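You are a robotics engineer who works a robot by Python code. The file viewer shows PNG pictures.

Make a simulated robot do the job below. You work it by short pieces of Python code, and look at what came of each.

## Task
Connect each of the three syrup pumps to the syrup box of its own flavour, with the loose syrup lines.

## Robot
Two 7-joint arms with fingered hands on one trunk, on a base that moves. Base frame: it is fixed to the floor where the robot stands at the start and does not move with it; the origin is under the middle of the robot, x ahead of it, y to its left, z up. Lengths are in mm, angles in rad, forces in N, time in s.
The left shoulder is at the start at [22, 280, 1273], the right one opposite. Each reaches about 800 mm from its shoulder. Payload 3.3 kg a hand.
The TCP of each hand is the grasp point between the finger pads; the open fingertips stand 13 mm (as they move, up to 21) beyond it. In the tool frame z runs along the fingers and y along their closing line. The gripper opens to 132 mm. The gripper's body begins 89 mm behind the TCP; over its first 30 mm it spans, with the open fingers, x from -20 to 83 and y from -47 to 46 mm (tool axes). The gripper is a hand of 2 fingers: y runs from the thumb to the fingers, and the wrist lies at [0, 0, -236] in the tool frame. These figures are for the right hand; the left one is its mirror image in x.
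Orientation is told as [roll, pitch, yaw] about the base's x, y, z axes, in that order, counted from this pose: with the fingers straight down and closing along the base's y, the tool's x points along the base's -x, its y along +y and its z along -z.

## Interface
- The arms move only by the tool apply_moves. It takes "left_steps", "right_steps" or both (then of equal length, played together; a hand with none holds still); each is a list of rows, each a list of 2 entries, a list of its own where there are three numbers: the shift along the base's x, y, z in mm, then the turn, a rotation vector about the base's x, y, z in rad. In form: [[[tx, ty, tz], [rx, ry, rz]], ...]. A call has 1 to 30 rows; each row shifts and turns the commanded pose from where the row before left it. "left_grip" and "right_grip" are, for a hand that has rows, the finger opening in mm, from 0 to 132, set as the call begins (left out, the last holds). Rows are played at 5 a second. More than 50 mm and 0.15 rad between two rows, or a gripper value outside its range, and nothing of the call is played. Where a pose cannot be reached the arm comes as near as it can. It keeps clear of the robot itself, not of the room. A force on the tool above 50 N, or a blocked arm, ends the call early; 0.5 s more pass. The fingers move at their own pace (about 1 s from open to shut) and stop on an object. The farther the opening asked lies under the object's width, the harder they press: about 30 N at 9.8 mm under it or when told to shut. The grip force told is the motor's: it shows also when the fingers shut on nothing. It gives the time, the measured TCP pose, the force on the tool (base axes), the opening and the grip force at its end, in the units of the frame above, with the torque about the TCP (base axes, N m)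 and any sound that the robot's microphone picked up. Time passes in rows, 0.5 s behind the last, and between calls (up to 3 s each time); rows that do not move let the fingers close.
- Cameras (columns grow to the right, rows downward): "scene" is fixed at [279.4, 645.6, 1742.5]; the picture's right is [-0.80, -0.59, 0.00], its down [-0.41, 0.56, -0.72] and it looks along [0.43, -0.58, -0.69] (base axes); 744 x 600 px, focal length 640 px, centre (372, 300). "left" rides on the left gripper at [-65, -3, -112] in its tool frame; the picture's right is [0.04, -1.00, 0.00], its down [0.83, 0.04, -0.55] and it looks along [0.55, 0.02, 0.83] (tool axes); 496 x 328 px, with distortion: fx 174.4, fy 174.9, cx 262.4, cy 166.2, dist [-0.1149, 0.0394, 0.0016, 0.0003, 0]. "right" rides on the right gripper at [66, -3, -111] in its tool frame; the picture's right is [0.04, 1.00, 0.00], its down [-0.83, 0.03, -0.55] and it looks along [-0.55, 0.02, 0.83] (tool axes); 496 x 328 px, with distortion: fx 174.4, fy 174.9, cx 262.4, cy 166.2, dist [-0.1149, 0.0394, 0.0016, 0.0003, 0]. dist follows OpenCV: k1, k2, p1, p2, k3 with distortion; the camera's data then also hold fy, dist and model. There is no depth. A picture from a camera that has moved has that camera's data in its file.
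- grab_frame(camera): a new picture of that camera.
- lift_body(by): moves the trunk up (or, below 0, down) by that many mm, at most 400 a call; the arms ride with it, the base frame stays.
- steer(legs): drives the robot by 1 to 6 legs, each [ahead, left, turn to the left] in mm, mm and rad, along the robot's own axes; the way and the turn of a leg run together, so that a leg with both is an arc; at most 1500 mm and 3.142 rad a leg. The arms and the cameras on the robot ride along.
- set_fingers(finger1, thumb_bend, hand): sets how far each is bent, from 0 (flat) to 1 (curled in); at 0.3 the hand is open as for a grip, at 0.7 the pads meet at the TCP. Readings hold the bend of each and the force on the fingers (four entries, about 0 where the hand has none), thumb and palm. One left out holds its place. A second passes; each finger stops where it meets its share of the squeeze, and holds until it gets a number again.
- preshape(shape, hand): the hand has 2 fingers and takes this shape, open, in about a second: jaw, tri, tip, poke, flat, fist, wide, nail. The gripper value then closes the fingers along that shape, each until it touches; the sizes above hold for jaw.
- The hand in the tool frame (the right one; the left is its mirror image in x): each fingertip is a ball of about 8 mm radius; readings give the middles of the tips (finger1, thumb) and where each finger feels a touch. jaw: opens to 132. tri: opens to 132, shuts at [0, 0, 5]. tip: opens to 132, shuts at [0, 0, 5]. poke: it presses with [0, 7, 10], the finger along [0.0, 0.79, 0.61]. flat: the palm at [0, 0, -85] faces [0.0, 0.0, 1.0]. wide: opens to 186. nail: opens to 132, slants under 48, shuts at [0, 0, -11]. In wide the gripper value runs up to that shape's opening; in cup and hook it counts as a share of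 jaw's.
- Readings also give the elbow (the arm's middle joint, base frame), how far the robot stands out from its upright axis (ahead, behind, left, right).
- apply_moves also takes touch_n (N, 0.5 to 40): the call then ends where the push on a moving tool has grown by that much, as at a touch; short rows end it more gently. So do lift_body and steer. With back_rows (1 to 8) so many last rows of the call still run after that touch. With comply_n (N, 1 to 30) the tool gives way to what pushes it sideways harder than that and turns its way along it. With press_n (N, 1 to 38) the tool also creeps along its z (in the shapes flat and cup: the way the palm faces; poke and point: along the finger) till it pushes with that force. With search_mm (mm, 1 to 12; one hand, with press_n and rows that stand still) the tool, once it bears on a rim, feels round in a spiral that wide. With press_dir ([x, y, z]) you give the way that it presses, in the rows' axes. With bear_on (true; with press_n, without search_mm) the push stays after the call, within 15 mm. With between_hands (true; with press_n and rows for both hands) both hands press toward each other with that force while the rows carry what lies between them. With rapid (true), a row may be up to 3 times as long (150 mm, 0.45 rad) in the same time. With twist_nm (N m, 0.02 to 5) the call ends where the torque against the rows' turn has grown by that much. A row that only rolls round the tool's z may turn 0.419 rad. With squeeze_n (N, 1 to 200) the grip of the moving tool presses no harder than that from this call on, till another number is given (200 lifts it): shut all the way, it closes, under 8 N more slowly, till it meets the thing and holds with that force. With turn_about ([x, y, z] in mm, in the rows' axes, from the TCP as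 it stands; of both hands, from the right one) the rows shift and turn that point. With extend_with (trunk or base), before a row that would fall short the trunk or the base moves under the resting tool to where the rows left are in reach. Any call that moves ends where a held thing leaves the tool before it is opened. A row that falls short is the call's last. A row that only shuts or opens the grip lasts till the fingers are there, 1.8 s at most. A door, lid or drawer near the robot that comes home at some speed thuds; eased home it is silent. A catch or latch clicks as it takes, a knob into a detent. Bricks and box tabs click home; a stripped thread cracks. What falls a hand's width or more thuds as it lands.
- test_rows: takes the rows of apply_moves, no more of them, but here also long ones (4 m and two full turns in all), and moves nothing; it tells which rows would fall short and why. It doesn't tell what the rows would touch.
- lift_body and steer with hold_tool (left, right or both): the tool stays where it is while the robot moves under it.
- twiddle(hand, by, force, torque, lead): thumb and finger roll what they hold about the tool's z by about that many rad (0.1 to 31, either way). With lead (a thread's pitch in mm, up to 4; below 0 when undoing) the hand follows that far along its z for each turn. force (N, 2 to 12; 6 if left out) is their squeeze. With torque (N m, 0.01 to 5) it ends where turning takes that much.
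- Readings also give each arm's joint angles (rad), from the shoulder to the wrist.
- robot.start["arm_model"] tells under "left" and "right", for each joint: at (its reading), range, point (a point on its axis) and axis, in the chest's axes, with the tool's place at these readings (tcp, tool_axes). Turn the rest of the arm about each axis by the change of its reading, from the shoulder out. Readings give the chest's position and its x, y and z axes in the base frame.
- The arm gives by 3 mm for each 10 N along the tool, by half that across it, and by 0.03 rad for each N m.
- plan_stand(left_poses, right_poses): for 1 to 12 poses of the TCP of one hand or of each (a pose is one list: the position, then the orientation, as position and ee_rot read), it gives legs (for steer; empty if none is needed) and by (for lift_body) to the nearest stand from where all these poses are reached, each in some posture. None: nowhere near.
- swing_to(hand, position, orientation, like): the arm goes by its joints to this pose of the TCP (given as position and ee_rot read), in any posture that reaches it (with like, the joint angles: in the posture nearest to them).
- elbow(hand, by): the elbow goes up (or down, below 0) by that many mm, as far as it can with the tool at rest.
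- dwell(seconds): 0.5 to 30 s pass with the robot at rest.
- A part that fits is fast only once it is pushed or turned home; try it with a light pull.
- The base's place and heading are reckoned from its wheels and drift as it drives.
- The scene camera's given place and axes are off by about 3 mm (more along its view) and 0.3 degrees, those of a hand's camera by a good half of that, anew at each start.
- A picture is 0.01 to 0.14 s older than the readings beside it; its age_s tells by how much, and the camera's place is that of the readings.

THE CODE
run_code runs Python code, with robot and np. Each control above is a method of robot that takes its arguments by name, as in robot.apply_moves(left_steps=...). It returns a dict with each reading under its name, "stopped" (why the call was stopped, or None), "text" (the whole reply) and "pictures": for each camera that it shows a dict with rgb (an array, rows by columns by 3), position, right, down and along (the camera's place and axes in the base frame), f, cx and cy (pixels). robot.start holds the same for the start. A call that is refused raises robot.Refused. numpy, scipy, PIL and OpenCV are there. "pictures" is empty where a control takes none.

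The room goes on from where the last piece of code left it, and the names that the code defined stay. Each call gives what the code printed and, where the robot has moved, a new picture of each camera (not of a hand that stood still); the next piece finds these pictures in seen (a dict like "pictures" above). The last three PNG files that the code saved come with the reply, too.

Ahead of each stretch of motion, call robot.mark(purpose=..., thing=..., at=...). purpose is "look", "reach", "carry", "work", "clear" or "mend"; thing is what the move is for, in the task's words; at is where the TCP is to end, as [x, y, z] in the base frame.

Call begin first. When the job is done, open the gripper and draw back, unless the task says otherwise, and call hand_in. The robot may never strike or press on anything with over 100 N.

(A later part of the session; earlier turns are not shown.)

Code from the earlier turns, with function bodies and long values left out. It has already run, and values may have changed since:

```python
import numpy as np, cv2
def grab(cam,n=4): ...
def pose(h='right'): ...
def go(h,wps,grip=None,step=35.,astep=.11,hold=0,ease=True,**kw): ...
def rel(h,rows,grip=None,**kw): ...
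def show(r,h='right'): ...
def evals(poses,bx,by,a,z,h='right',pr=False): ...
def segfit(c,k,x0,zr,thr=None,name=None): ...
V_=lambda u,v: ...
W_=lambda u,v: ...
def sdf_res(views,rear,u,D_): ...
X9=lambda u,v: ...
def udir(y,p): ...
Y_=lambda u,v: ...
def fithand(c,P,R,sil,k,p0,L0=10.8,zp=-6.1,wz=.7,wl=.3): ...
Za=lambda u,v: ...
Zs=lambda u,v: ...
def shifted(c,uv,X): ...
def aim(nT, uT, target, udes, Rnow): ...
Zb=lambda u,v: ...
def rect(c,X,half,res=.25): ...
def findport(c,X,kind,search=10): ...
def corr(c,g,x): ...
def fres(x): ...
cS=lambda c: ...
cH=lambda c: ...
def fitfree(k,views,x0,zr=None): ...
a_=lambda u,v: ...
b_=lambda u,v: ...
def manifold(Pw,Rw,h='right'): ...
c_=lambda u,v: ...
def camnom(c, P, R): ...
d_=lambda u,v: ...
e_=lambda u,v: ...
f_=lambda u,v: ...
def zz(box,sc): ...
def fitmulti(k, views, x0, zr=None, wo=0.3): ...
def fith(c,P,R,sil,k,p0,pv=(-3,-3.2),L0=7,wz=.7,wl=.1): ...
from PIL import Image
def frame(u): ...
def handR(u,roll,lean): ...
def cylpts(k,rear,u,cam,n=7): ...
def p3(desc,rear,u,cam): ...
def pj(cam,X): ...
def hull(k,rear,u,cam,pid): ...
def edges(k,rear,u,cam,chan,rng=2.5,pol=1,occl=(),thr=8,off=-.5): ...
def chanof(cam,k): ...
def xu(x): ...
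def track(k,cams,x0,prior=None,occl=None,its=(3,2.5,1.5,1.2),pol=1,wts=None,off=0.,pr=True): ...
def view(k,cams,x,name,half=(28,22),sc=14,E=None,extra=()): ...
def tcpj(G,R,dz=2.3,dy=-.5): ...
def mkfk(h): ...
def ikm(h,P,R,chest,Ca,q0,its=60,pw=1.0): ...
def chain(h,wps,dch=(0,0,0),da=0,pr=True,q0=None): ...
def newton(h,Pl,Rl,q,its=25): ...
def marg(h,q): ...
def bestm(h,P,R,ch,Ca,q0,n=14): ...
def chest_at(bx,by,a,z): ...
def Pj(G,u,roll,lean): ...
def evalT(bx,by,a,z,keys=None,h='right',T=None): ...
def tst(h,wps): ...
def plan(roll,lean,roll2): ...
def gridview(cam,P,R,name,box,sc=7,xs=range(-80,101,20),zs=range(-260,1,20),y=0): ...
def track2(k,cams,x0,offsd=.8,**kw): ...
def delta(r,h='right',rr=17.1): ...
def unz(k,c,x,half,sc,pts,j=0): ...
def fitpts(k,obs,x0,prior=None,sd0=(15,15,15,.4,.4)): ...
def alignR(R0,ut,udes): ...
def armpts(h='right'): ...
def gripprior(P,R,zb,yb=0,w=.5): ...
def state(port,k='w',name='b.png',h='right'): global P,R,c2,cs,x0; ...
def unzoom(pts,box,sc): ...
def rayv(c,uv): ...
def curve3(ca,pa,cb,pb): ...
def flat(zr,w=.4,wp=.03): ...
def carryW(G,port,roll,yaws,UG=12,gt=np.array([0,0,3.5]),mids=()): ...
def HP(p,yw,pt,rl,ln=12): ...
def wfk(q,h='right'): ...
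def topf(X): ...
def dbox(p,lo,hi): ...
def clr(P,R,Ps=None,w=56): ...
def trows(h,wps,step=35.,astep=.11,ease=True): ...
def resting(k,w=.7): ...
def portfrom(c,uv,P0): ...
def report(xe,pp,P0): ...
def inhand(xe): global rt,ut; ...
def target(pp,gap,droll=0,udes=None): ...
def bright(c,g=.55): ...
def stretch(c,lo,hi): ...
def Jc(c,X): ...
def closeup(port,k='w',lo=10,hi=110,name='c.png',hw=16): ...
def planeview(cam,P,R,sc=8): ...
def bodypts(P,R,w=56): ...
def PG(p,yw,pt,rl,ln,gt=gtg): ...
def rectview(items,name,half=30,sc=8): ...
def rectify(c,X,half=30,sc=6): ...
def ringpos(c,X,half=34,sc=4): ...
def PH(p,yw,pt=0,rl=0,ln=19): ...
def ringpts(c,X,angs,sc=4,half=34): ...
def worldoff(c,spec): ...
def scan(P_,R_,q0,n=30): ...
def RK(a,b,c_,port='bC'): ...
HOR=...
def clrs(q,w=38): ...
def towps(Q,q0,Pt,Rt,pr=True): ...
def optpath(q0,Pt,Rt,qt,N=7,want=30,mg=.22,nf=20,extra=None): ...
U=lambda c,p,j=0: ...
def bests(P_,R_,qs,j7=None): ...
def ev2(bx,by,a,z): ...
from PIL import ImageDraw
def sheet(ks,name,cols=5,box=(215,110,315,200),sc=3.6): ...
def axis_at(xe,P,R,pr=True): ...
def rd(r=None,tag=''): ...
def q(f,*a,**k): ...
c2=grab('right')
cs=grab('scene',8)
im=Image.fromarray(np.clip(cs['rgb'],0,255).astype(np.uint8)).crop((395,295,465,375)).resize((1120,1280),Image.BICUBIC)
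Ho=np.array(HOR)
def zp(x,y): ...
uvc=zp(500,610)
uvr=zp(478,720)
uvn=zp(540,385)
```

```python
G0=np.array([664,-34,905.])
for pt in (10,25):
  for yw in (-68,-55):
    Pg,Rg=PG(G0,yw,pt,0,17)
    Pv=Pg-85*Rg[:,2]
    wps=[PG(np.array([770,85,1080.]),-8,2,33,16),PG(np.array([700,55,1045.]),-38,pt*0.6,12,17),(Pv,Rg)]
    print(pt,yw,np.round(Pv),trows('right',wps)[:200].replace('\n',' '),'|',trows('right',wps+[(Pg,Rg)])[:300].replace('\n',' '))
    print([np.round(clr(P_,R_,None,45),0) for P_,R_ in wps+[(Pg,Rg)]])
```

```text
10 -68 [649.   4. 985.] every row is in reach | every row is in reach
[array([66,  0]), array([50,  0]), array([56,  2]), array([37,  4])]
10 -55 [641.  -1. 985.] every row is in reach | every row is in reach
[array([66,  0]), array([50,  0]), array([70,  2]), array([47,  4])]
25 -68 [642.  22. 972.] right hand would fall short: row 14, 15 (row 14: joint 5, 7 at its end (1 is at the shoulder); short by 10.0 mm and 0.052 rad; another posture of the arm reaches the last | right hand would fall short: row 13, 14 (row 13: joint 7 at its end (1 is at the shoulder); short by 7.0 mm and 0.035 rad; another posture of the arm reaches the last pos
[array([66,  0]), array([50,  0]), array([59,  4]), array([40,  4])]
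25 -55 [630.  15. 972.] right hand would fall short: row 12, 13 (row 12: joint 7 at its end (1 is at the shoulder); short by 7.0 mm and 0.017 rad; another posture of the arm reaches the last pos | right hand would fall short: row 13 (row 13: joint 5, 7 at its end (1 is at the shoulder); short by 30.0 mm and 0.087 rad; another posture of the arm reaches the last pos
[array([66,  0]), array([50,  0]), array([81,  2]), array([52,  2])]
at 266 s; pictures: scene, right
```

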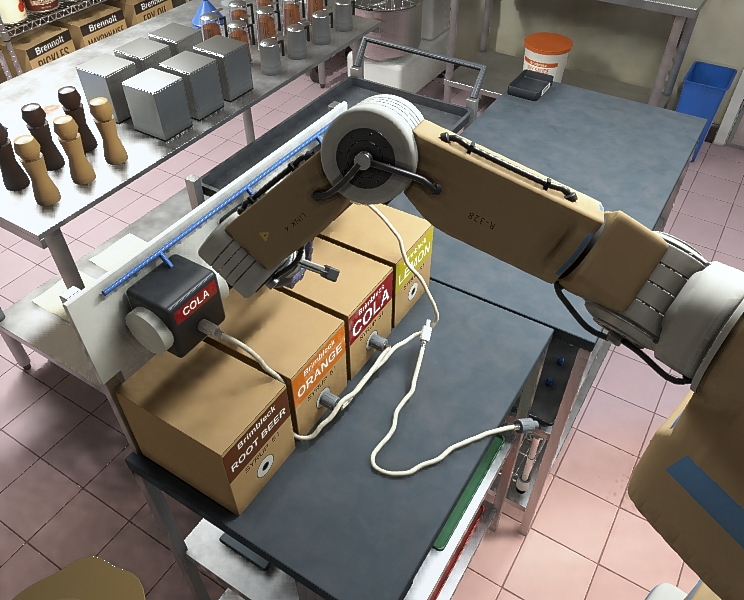

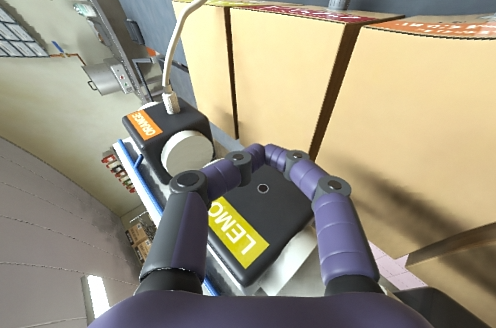

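```python
x0=np.array([660,-26,905,np.radians(-66),np.radians(15)])
def pr_z(x): return np.array([(x[2]-905)*0.3])
try:
    xe,E=track('w',[cs],x0,prior=pr_z)
except Exception as e:
    print('err',e)
print(np.round(xe[:3],1),np.degrees(xe[3:]))
view('w',[cs],xe,'b.png',half=(22,24),sc=20)
```

```text
rear [665.4 -34.7 904.4] yaw,pitch [-65.8   2.3] sd [1.51 2.75 3.25] [0.58 1.99] n [31] rms 0.34
[665.4 -34.7 904.4] [-65.75   2.25]
at 266 s; pictures: b.png
```

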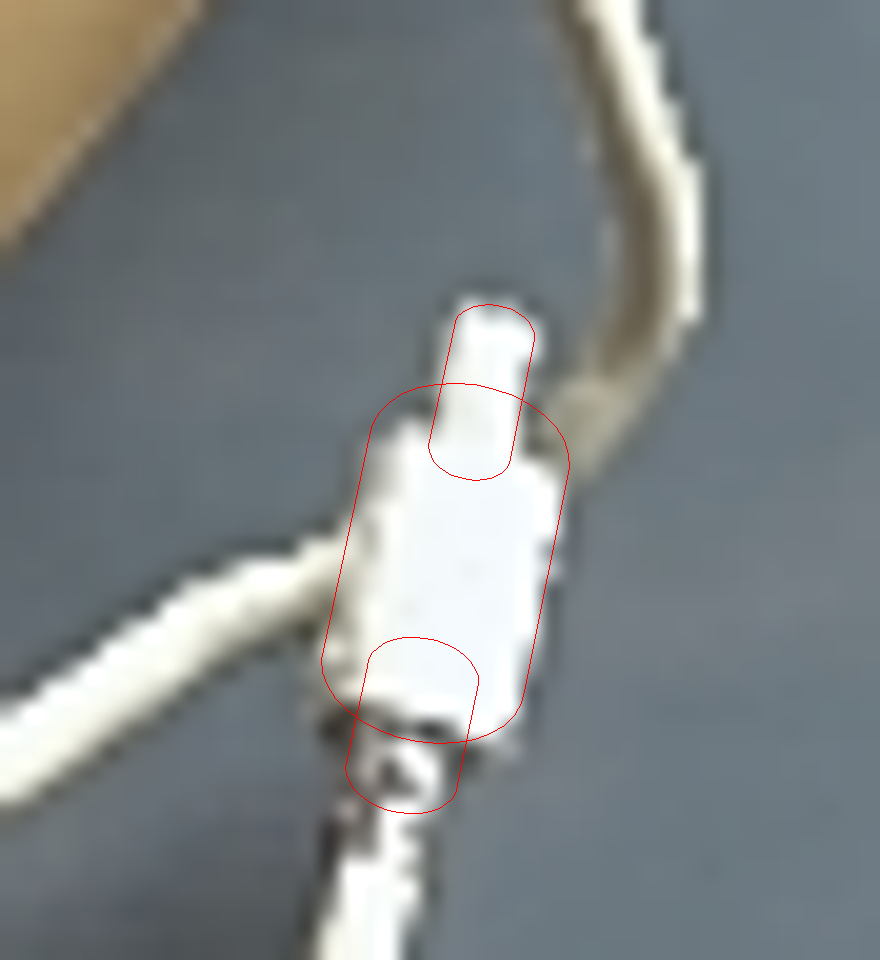

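```python
half=(22,24); sc=20
xv=xe.copy()
ob=[(cs,0,unz('w',cs,xv,half,sc,[(375,440),(355,520),(335,600),(322,680),(565,480),(555,560),(535,650),(520,730),(410,422),(540,460),(350,735),(480,765)],0),1),
    (cs,1,unz('w',cs,xv,half,sc,[(450,330),(440,390),(535,350),(522,420),(470,298),(510,300)],0),1)]
xe=fitpts('w',ob,np.array([660,-26,905,np.radians(-66),np.radians(28)]),pr_z)
view('w',[cs],xe,'b.png',half=(22,24),sc=20)
```

```text
rear [662.9 -29.9 903.7] yaw,pitch [-66.4  15.8] sd [1.7 3.  3.5 0.8 4.1] res px [ 0.3  0.1 -0.1  0.1  0.2 -0.1  0.1  0.   0.5  1.   0.6  0.3 -0.2 -0.1 -0.1 -0.1 -0.  -0.   0.1]
at 266 s; pictures: b.png
```

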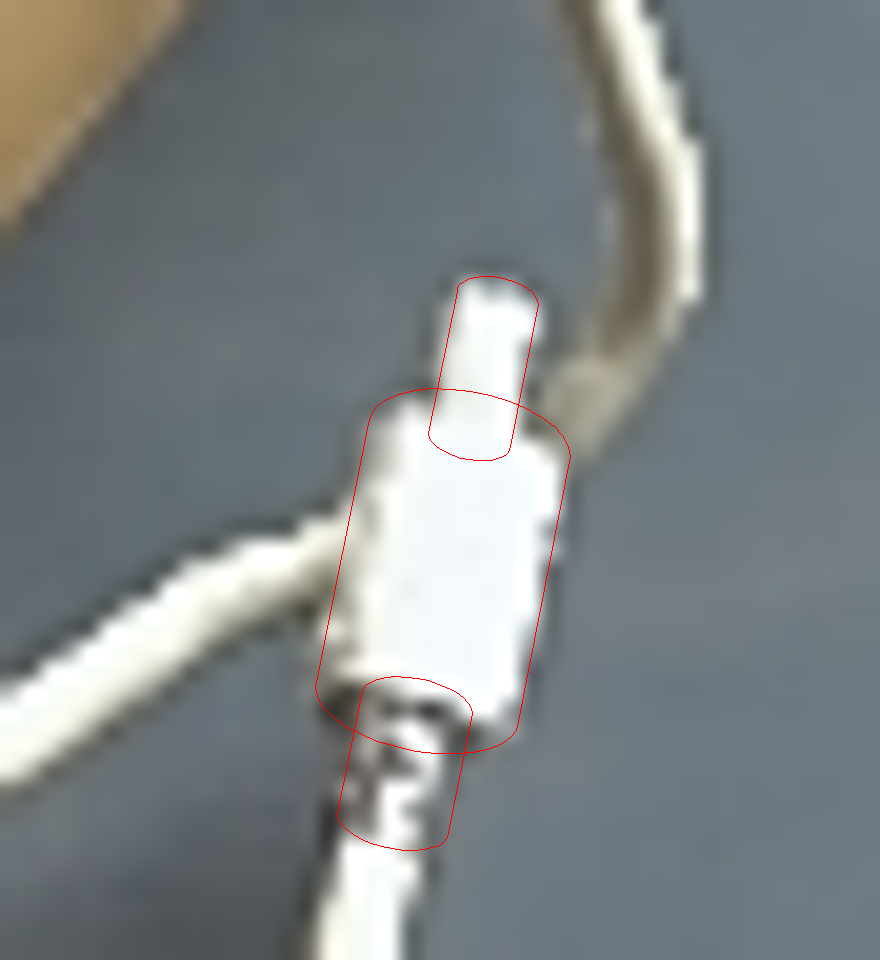

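```python
G0=np.array([664,-34,905.])
Pg,Rg=PG(G0,-66,11,0,17)
Pv=Pg-80*Rg[:,2]
wps=[PG(np.array([770,85,1080.]),-8,2,33,16),PG(np.array([700,55,1045.]),-38,7,12,17),(Pv,Rg)]
print(trows('right',wps)[:200])
robot.mark(purpose='mend',thing='white plug of the lemon syrup line',at=[float(v) for v in Pg])
r=go('right',wps,grip=34,squeeze_n=25)
c2=grab('right'); cs1=cs; cs=grab('scene'); P,R=pose()
view('w',[c2,cs],xe,'b.png',half=(36,30),sc=11)
```

```text
every row is in reach
t 269.6 stopped: None
  position [649.1, 1.6, 978.9];  ee_rot [-0.003, -0.493, -1.146];  contact_force [0.6, -1.1, 0.1];  wrist_torque [-0.03, -0.03, -0.03];  width 34.0;  gripper_force 0.0;  fingertips [[-0.1, 24.6, 4.5], [-0.1, -25.9, 4.5]];  finger forces [0.0, 0.0, 0.1, 0.0, 0.1, 0.0];  bend [0.6, 0.6];  joint angles [0.325, 2.073, -1.477, 2.173, -0.853, -0.291, 2.737];
at 270 s; pictures: scene, right, b.png
```

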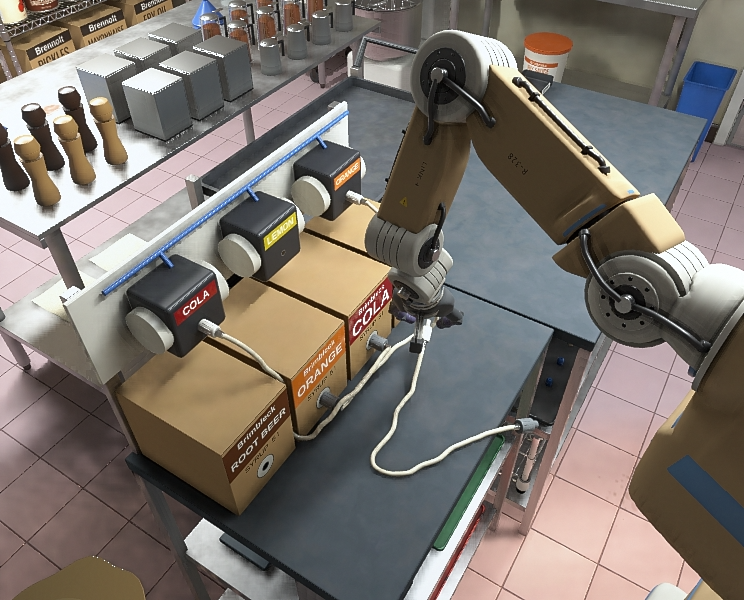

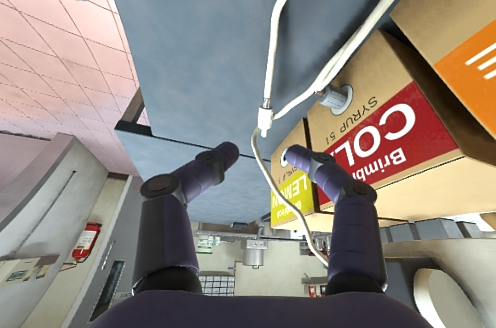

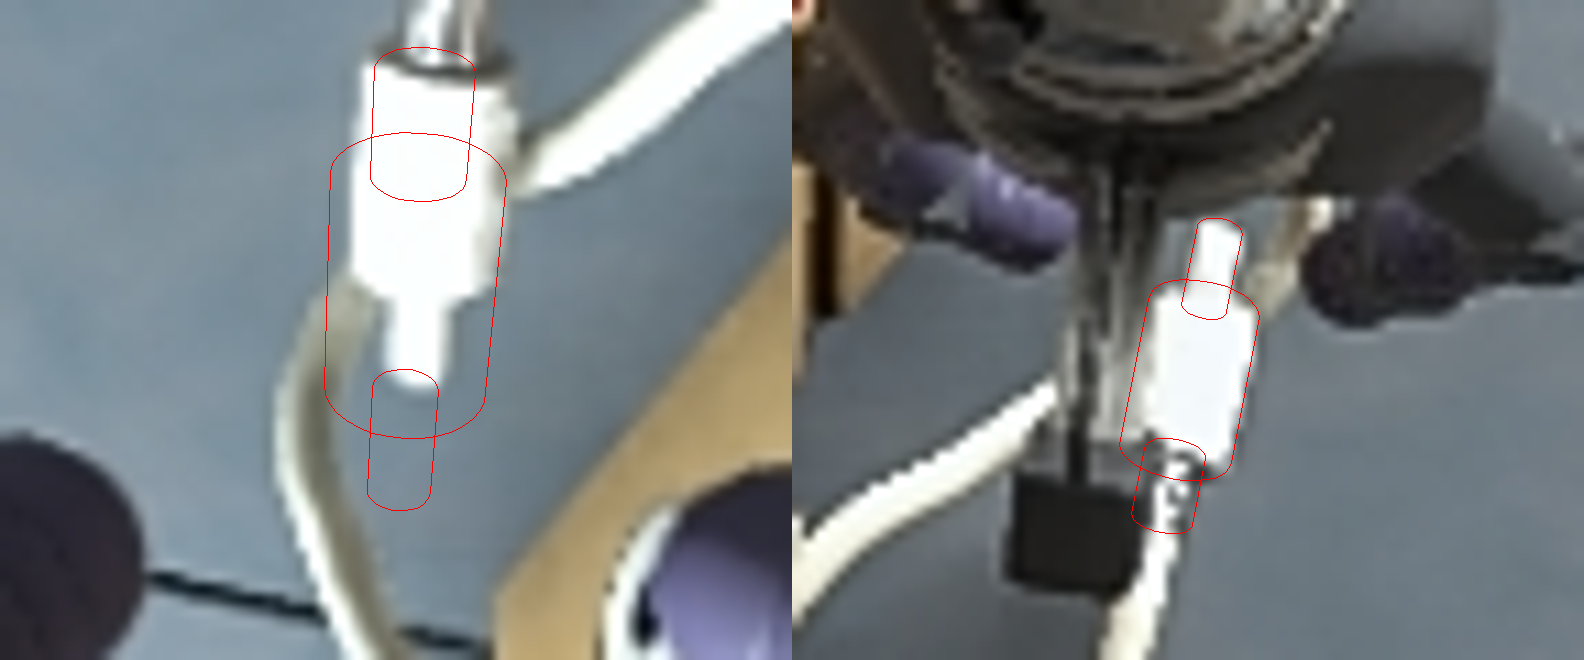

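```python
xv=xe.copy(); half=(36,30); sc=11
ob2=[(c2,0,unz('w',c2,xv,half,sc,[(360,70),(354,150),(350,220),(349,275),(514,100),(506,180),(490,250),(482,288),(440,32),(375,292),(462,300)],0),1),
    (c2,1,unz('w',c2,xv,half,sc,[(388,320),(386,365),(452,320),(446,370),(415,388)],0),1)]
obs_=[(cs1,p_,pts_,0.7) for (c_,p_,pts_,w_) in ob]
xe=fitpts('w',ob2+obs_,np.array([675,-50,880,np.radians(-66),np.radians(22)]),None,sd0=(60,60,60,0.6,0.6))
xh=fitpts('w',ob2,xe,None,sd0=(60,60,60,0.6,0.6))
view('w',[c2,cs1],xe,'b.png',half=(26,24),sc=15)
print(c2['position'],cs['position'])
```

```text
rear [673.4 -48.5 873.7] yaw,pitch [-66.5  24.6] sd [ 1.6  3.5  5.7  1.1 14. ] res px [-3.1 -0.1 -0.2 -0.1 -1.8 -0.3  0.6  1.  -5.8  2.3  2.7 -0.3 -0.2 -0.5 -0.1  2.5 -1.1 -0.2 -0.3 -0.3 -0.9 -0.   0.1  0.1 -1.5 -1.   1.   1.3 -0.4 -0.2 -0.2
 -0.  -1.4 -1.4]
rear [669.3 -39.  874.1] yaw,pitch [-67.1  22.8] sd [0.8 1.7 1.9 0.7 2.6] res px [ 0.1 -0.1 -0.1 -0.2 -0.2 -0.1  0.7  0.3  0.  -0.  -0.  -0.1 -0.  -0.4 -0.2  0. ]
[ 599.8  102.7 1046. ] [ 279.4  645.6 1742.5]
at 270 s; pictures: b.png
```

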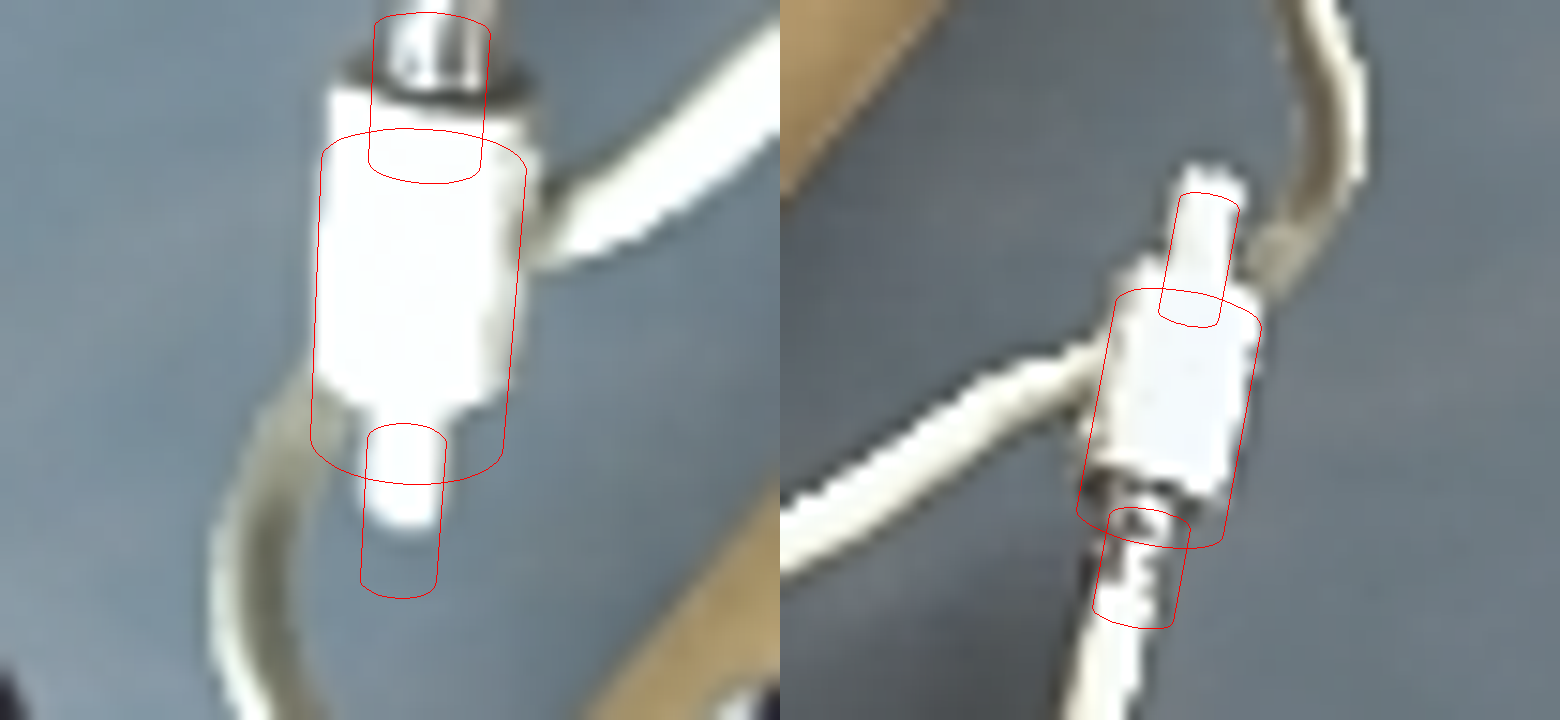

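```python
xW=xh.copy(); cv1=c2; Pv1,Rv1=P.copy(),R.copy()
rear,u=xu(xW); G=rear+12*u; print(G)
for rl in (-10,-20,-30):
  for ln in (17,12):
    Pg,Rg=PG(G,np.degrees(xW[3]),np.degrees(xW[4]),rl,ln)
    wps=[(Pg-35*Rg[:,2],Rg),(Pg,Rg)]
    print(rl,ln,trows('right',wps)[:260].replace('\n',' '),[np.round(clr(P_,R_,None,34),0) for P_,R_ in wps])
print(robot.start['arm_model']['right']['range'])
```

```text
[673.59 -49.18 878.75]
-10 17 every row is in reach [array([57,  4]), array([44,  4])]
-10 12 every row is in reach [array([55,  4]), array([44,  4])]
-20 17 right hand would fall short: row 5 (row 5: joint 3, 7 at its end (1 is at the shoulder); short by 9.0 mm and 0.017 rad; another posture of the arm reaches the last pose;  [array([66,  1]), array([41,  1])]
-20 12 every row is in reach [array([68,  1]), array([41,  1])]
-30 17 right hand would fall short: row 6 (row 6: joint 3, 7 at its end (1 is at the shoulder); short by 17.0 mm and 0.087 rad; another posture of the arm reaches the last pose; [array([60,  1]), array([37,  1])]
-30 12 every row is in reach [array([62,  1]), array([37,  1])]
[[-1.15192, 2.96706], [-0.40143, 2.56563], [-2.56563, 2.56563], [0.03491, 2.51327], [-1.46608, 1.46608], [-2.00713, 2.00713], [-3.00197, 3.00197]]
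at 270 s; pictures: scene
```

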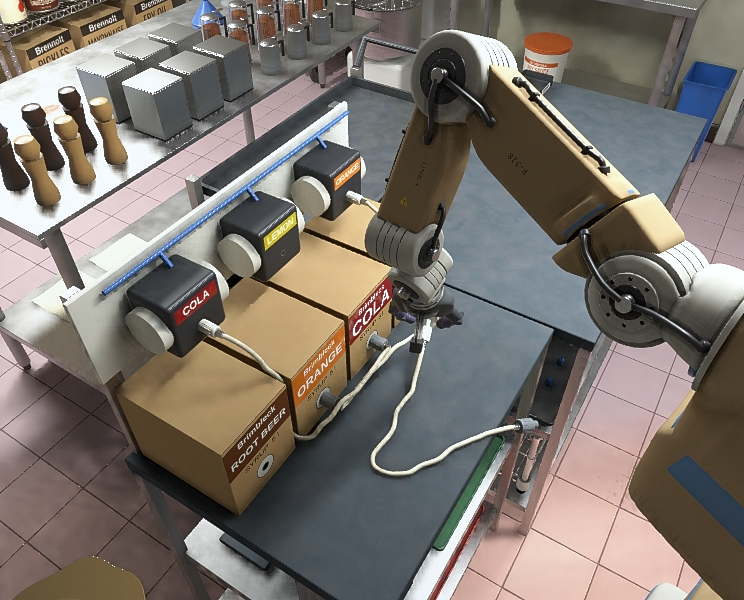

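```python
RL=-18; LN=13
Pg,Rg=PG(G,np.degrees(xW[3]),np.degrees(xW[4]),RL,LN)
wps=[(Pg-27*Rg[:,2],Rg)]
print(trows('right',wps+[(Pg,Rg)])[:200])
r=go('right',wps,grip=31)
c2=grab('right',6); cs=grab('scene'); P,R=pose()
view('w',[c2,cs],xW,'b.png',half=(36,30),sc=11)
```

```text
every row is in reach
t 270.9 stopped: None
  position [657.3, -35.3, 903.4];  ee_rot [0.355, -0.608, -1.255];  contact_force [-0.9, 0.9, -0.1];  wrist_torque [0.01, 0.06, -0.01];  width 31.5;  gripper_force 0.1;  fingertips [[-0.6, 24.1, 5.4], [-0.1, -24.3, 5.0]];  finger forces [0.1, 0.0, 0.0, 0.1, 0.0, 0.0];  bend [0.61, 0.61];  joint angles [0.236, 1.707, -1.789, 2.1, -0.576, -0.949, 2.913];
at 271 s; pictures: scene, right, b.png
```

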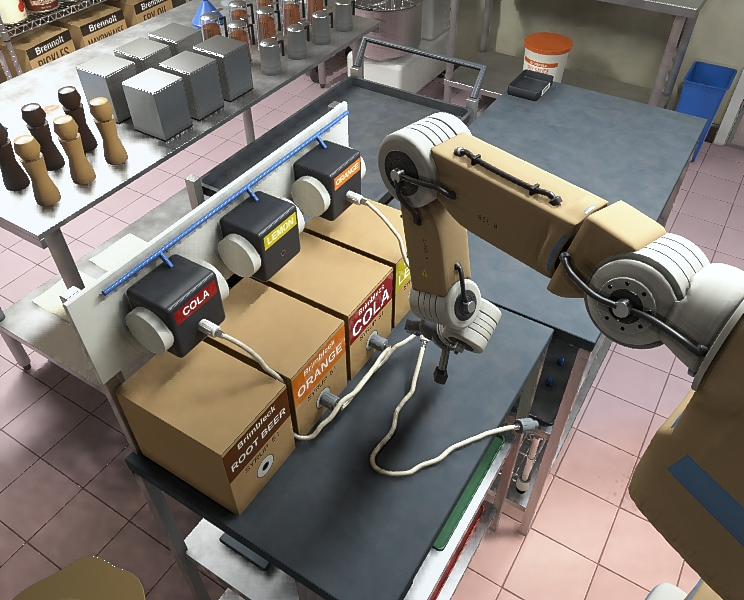

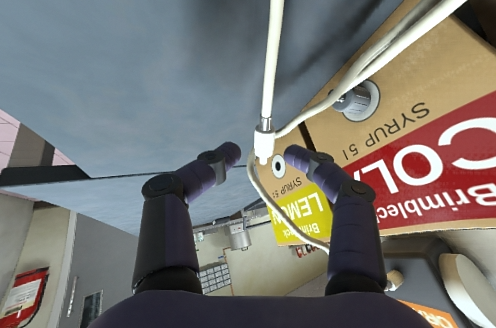

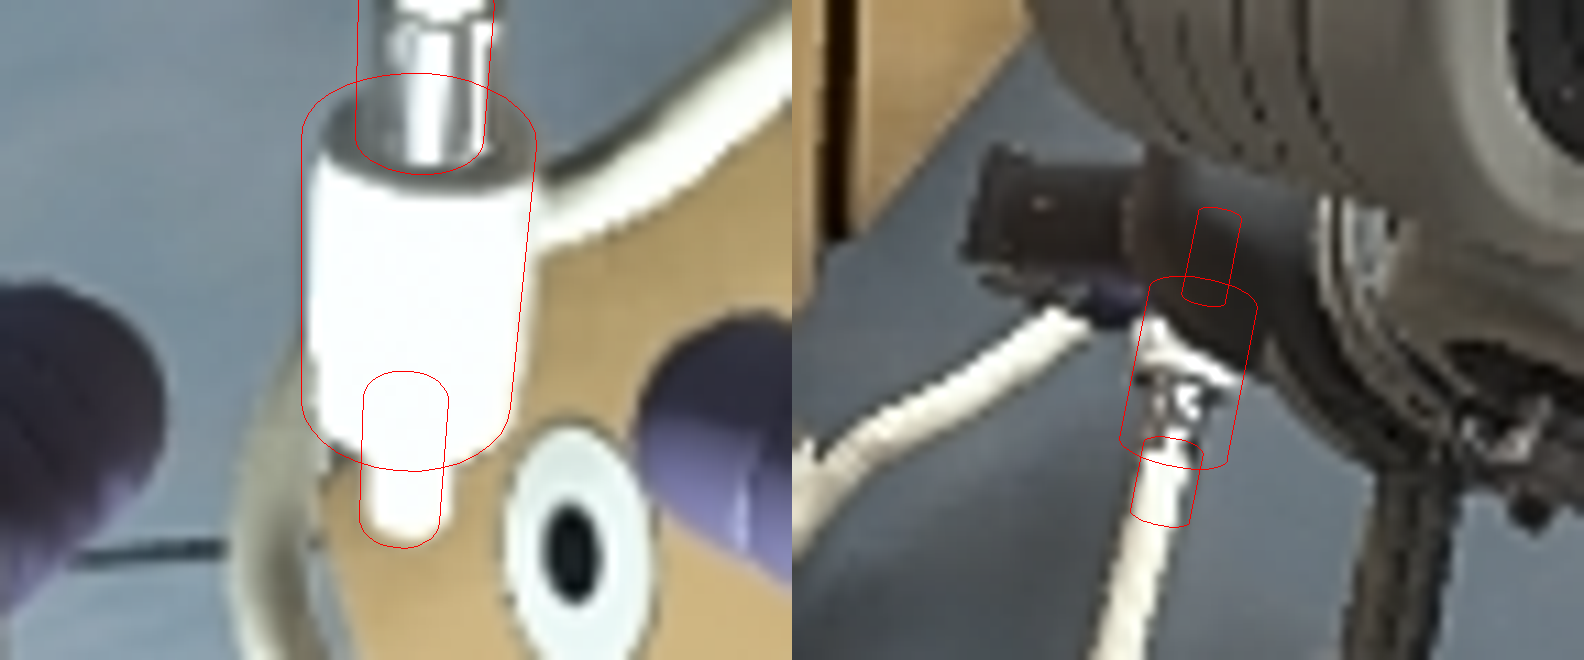

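```python
cv2_=c2; Pv2,Rv2=P.copy(),R.copy()
xv=xW.copy()
ob3=[(c2,0,unz('w',c2,xv,half,sc,[(318,140),(309,200),(307,260),(308,330),(318,420),(540,165),(536,280),(528,340),(518,410),(350,102),(505,112),(345,452),(485,452)],0),1),
    (c2,1,unz('w',c2,xv,half,sc,[(366,490),(366,515),(453,490),(451,518),(408,544)],0),1)]
xa=fitpts('w',ob3,xW,None,sd0=(60,60,60,0.6,0.6)); axis_at(xa,P,R)
xb=fitpts('w',ob3+ob2,xa,None,sd0=(60,60,60,0.6,0.6)); axis_at(xb,P,R)
xc,E=track('w',[c2],xa); axis_at(xc,P,R)
xd,E=track('w',[c2,cv1],xa); axis_at(xd,P,R)
view('w',[c2,cv1],xd,'b.png',half=(26,24),sc=15)
```

```text
rear [670.7 -40.6 874.7] yaw,pitch [-65.5  19.8] sd [1.3 1.4 1.3 0.7 1.7] res px [ 0.4 -0.1 -0.3 -0.3  0.2  0.2 -0.5 -0.3 -0.1 -0.1  0.2  0.3  0.5 -0.5 -0.4 -0.2 -0.2 -0.1]
u=1.0 axis in tool [ 7.86  0.42 31.2 ] ut [-0.96  0.01  0.28]
rear [668.3 -37.4 876.7] yaw,pitch [-66.   18.9] sd [0.4 0.5 0.7 0.5 1.3] res px [ 0.6 -0.  -0.2 -0.   0.6  0.8 -0.1 -0.1  0.   0.5  0.9  0.6  0.7 -0.1  0.  -0.4 -0.5  0.1  0.3 -0.  -0.2 -0.3 -0.1 -0.   0.9  0.5  0.2  0.2  0.2 -0.4 -0.3
 -0.1  0.1 -0.2]
u=3.7 axis in tool [ 7.21  0.52 27.95] ut [-0.96 -0.    0.29]
rear [669.2 -37.7 874.8] yaw,pitch [-66.5  21. ] sd [0.99 1.3  0.76] [0.57 1.23] n [28] rms 0.19
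u=4.8 axis in tool [ 6.83  0.57 30.11] ut [-0.97  0.    0.25]
rear [668.4 -36.7 875.5] yaw,pitch [-66.9  21. ] sd [0.31 0.38 0.52] [0.43 1.05] n [29, 33] rms 0.33
u=5.7 axis in tool [ 6.5   0.57 28.99] ut [-0.97 -0.01  0.25]
at 271 s; pictures: b.png
```

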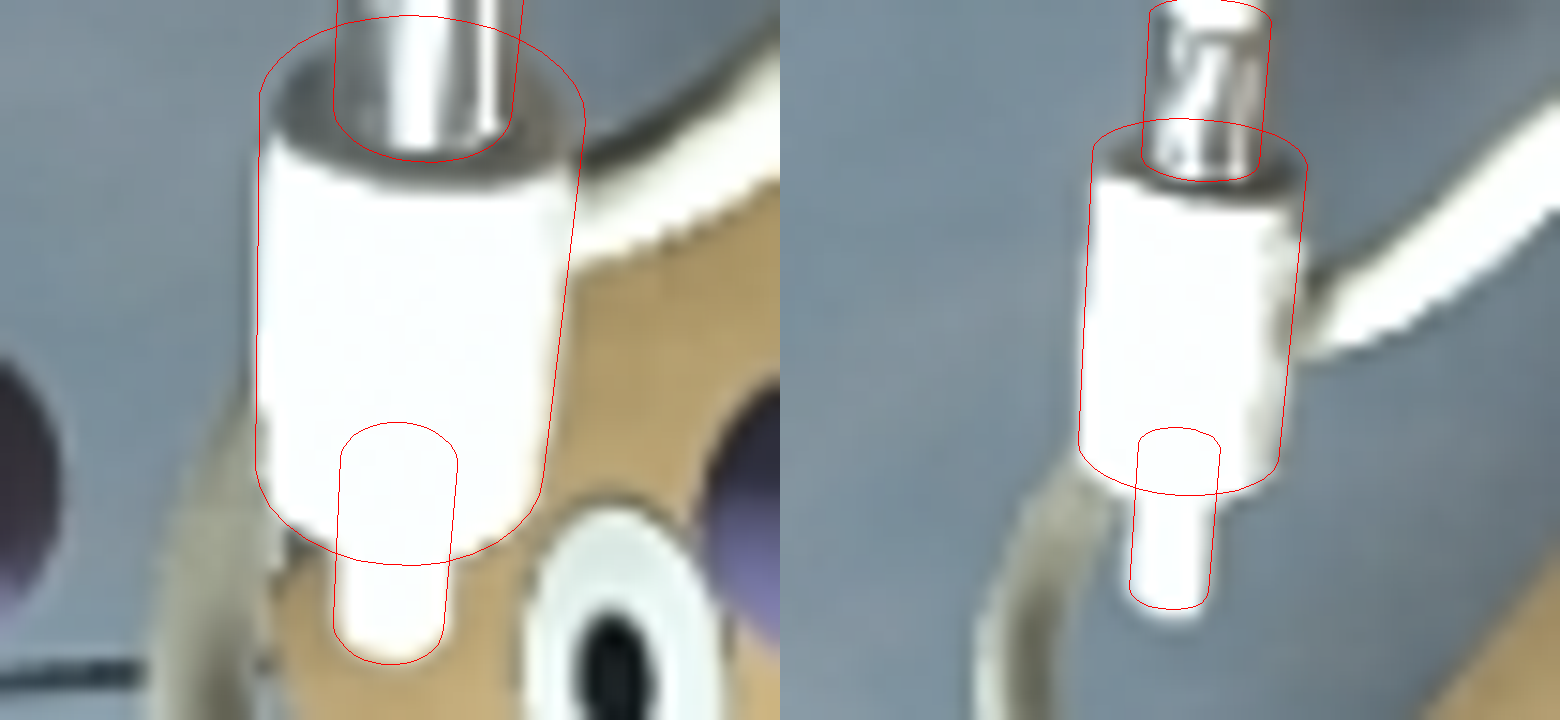

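```python
xW=np.r_[669.5,-38.4,874.8,np.radians(-66.3),np.radians(20.5)]
s_,g_,ut_=axis_at(xW,P,R)
rear,u=xu(xW); G=rear+12*u
gt_now=R.T@(G-P); print(gt_now)
sh=R@(gt_now-np.array([0.2,0.0,2.4])); print(sh)
rows=[(list(sh*w),[0,0,0]) for w in (0.3,0.33,0.25,0.12)]
r=rel('right',rows,grip=28)
c2=grab('right',6); P,R=pose()
xc,E=track('w',[c2],xW); axis_at(xc,P,R)
xd,E=track('w',[c2,cv2_],xc); axis_at(xd,P,R)
view('w',[c2],xc,'b.png',half=(40,28),sc=16)
```

```text
u=3.8 axis in tool [ 7.15  0.48 30.31] ut [-0.96  0.    0.26]
[-0.77  0.48 32.45]
[ 15.58 -12.59 -22.44]
t 272.1 stopped: None
  position [672.2, -48.1, 880.6];  ee_rot [0.355, -0.606, -1.255];  contact_force [-0.2, -1.0, -0.2];  wrist_torque [0.0, 0.01, -0.01];  width 28.9;  gripper_force 0.0;  fingertips [[0.2, 21.6, 4.9], [-0.8, -22.9, 3.5]];  finger forces [0.0, 0.1, 0.0, 0.1, 0.0, 0.1];  bend [0.61, 0.61];  joint angles [0.197, 1.649, -1.829, 1.967, -0.428, -0.89, 2.824];
rear [650.4  -8.6 874.4] yaw,pitch [-70.4  40.4] sd [2.01 2.76 2.88] [ 3.21 10.93] n [9] rms 0.28
u=37.2 axis in tool [  2.92   1.13 -25.05] ut [-0.99  0.05 -0.09]
rear [655.4 -16.4 873.4] yaw,pitch [-69.7  33.7] sd [0.63 0.91 0.67] [0.75 1.65] n [10, 10] rms 0.32
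u=33.5 axis in tool [ -0.28  -0.02 -14.5 ] ut [-1.    0.02  0.03]
at 272 s; pictures: scene, right, b.png
```

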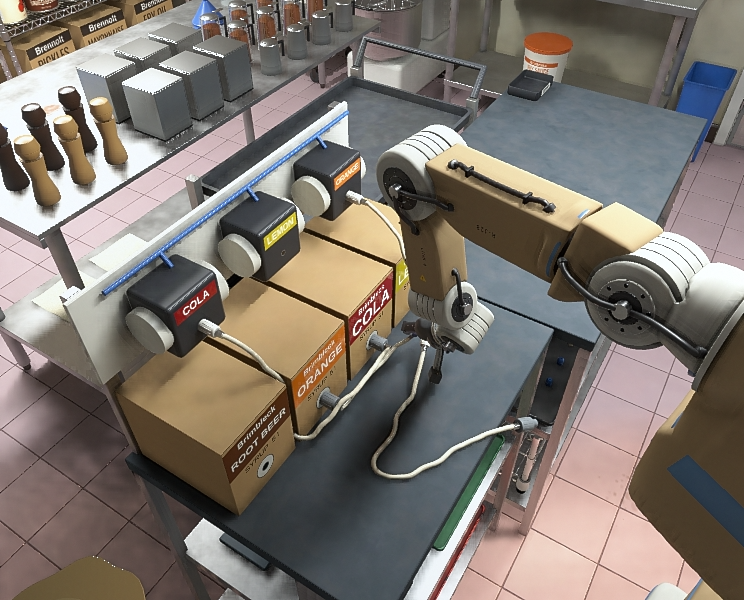

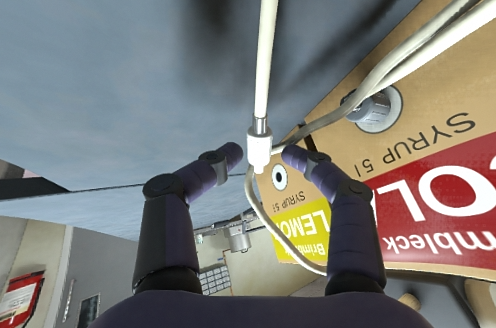

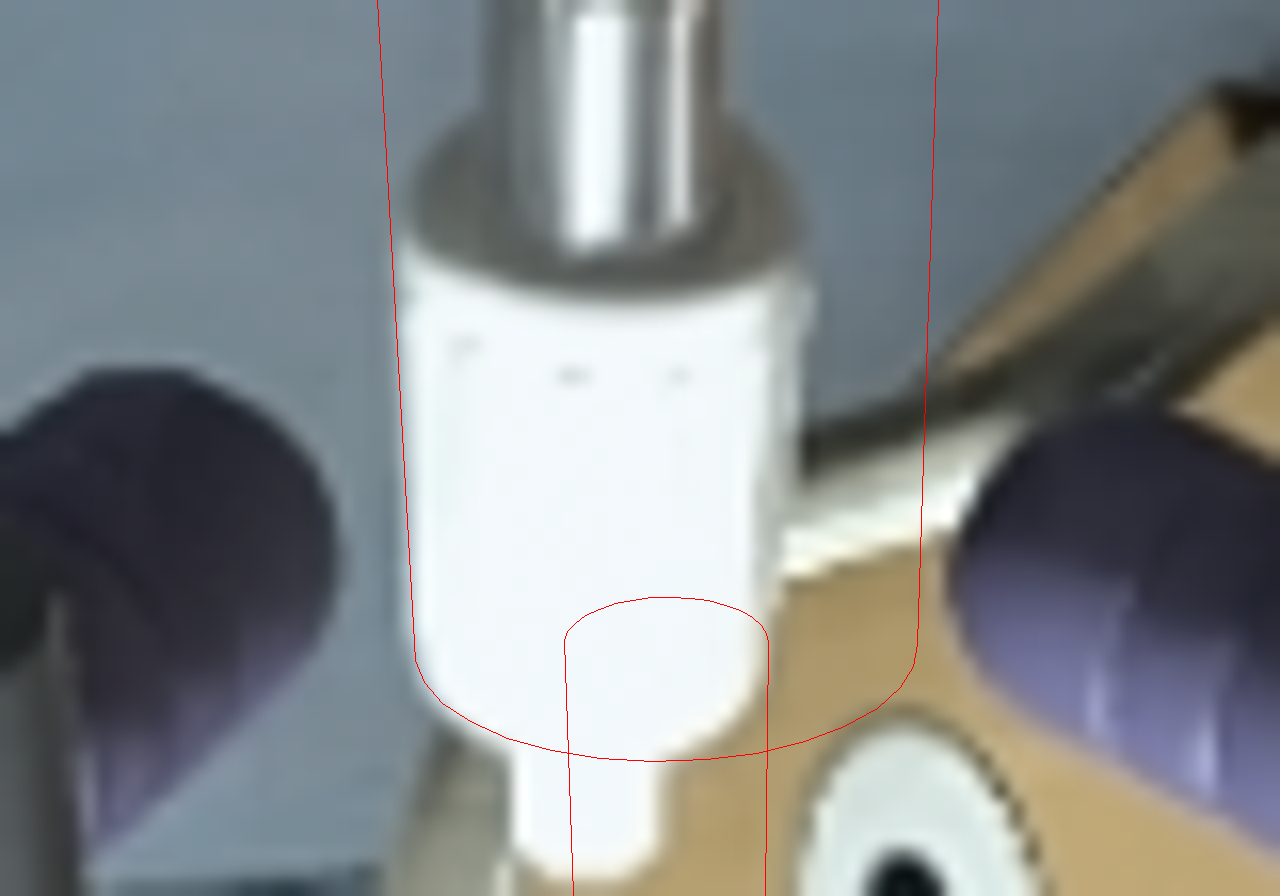

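```python
xv=xc.copy(); half=(40,28); sc=16
ob4=[(c2,0,unz('w',c2,xv,half,sc,[(402,230),(398,320),(405,450),(412,600),(418,680),(812,290),(803,400),(778,600),(762,690),(440,145),(770,150),(470,740),(710,738)],0),1),
    (c2,1,unz('w',c2,xv,half,sc,[(510,790),(510,835),(662,790),(660,840),(585,884)],0),1)]
xa=fitpts('w',ob4,xW,None,sd0=(60,60,60,0.6,0.6)); axis_at(xa,P,R)
c3=c2
c2=grab('right',6); P,R=pose()
xc,E=track('w',[c2],xa); axis_at(xc,P,R)
view('w',[c2],xc,'b.png',half=(44,32),sc=14,E=E)
```

```text
rear [667.5 -36.3 867.3] yaw,pitch [-66.7  20.3] sd [0.6 0.8 0.7 0.5 1.1] res px [ 0.1 -0.3 -0.1  0.1 -0.  -0.1 -0.3 -0.1  0.   0.1  0.2  0.1  0.6 -0.4 -0.4 -0.4 -0.6 -0. ]
u=17.6 axis in tool [ 1.06 -2.11  7.8 ] ut [-0.96 -0.01  0.26]
rear [666.4 -33.9 866.6] yaw,pitch [-67.5  22.8] sd [0.71 1.07 0.61] [0.51 1.09] n [26] rms 0.21
u=20.4 axis in tool [ 0.66 -2.13  6.66] ut [-0.98 -0.01  0.22]
at 272 s; pictures: b.png
```

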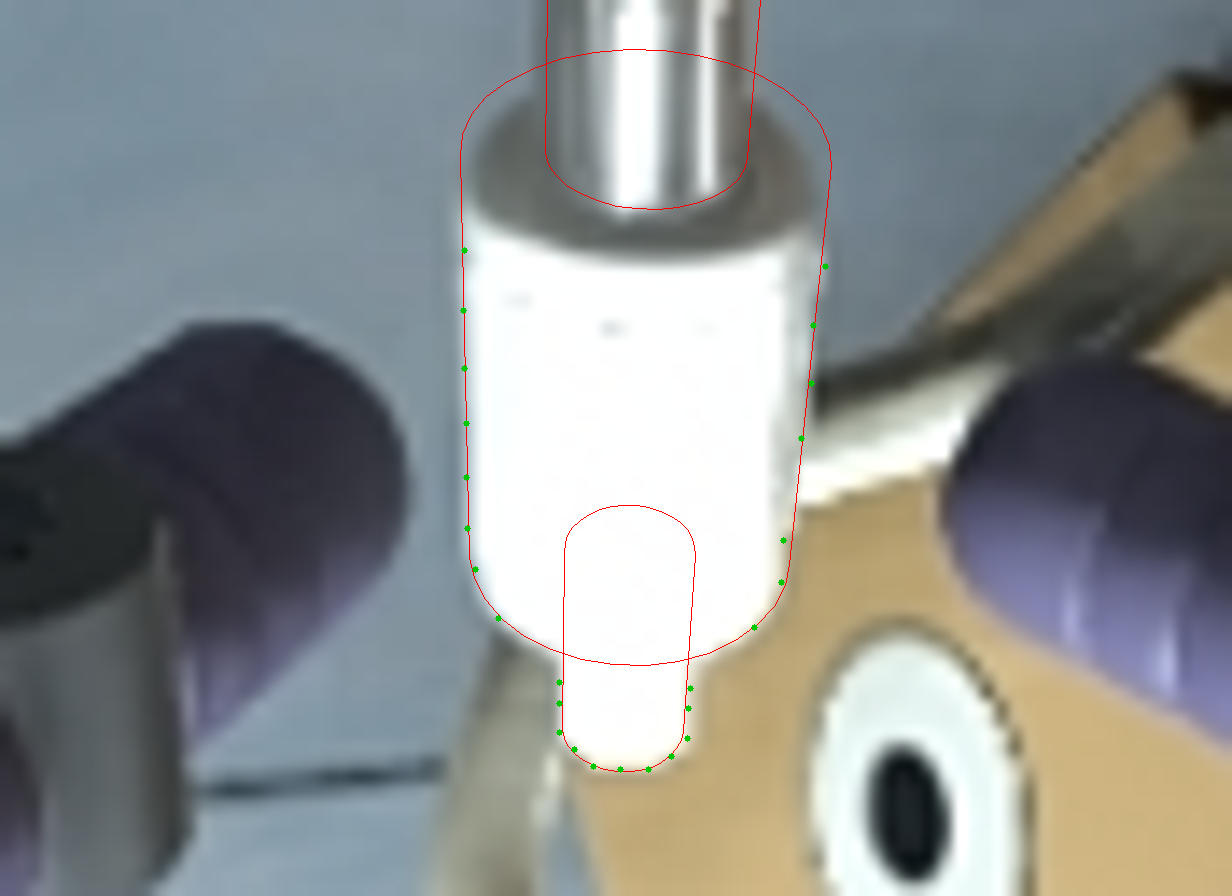

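```python
csn=grab('scene',6)
ims=[Image.fromarray(np.clip(c['rgb'],0,255).astype(np.uint8)).crop((360,310,450,400)).resize((540,540),Image.BICUBIC) for c in (cs1,cs,csn)]
im=Image.new('RGB',(1620,540))
for i,t in enumerate(ims): im.paste(t,(540*i,0))
im.save('a.png')
ims=[Image.fromarray(np.clip(c['rgb'],0,255).astype(np.uint8)).crop((220,40,400,260)).resize((630,770),Image.BICUBIC) for c in (cv1,cv2_,c2)]
im=Image.new('RGB',(1890,770))
for i,t in enumerate(ims): im.paste(t,(630*i,0))
im.save('b.png')
```

```text
at 272 s; pictures: a.png, b.png
```

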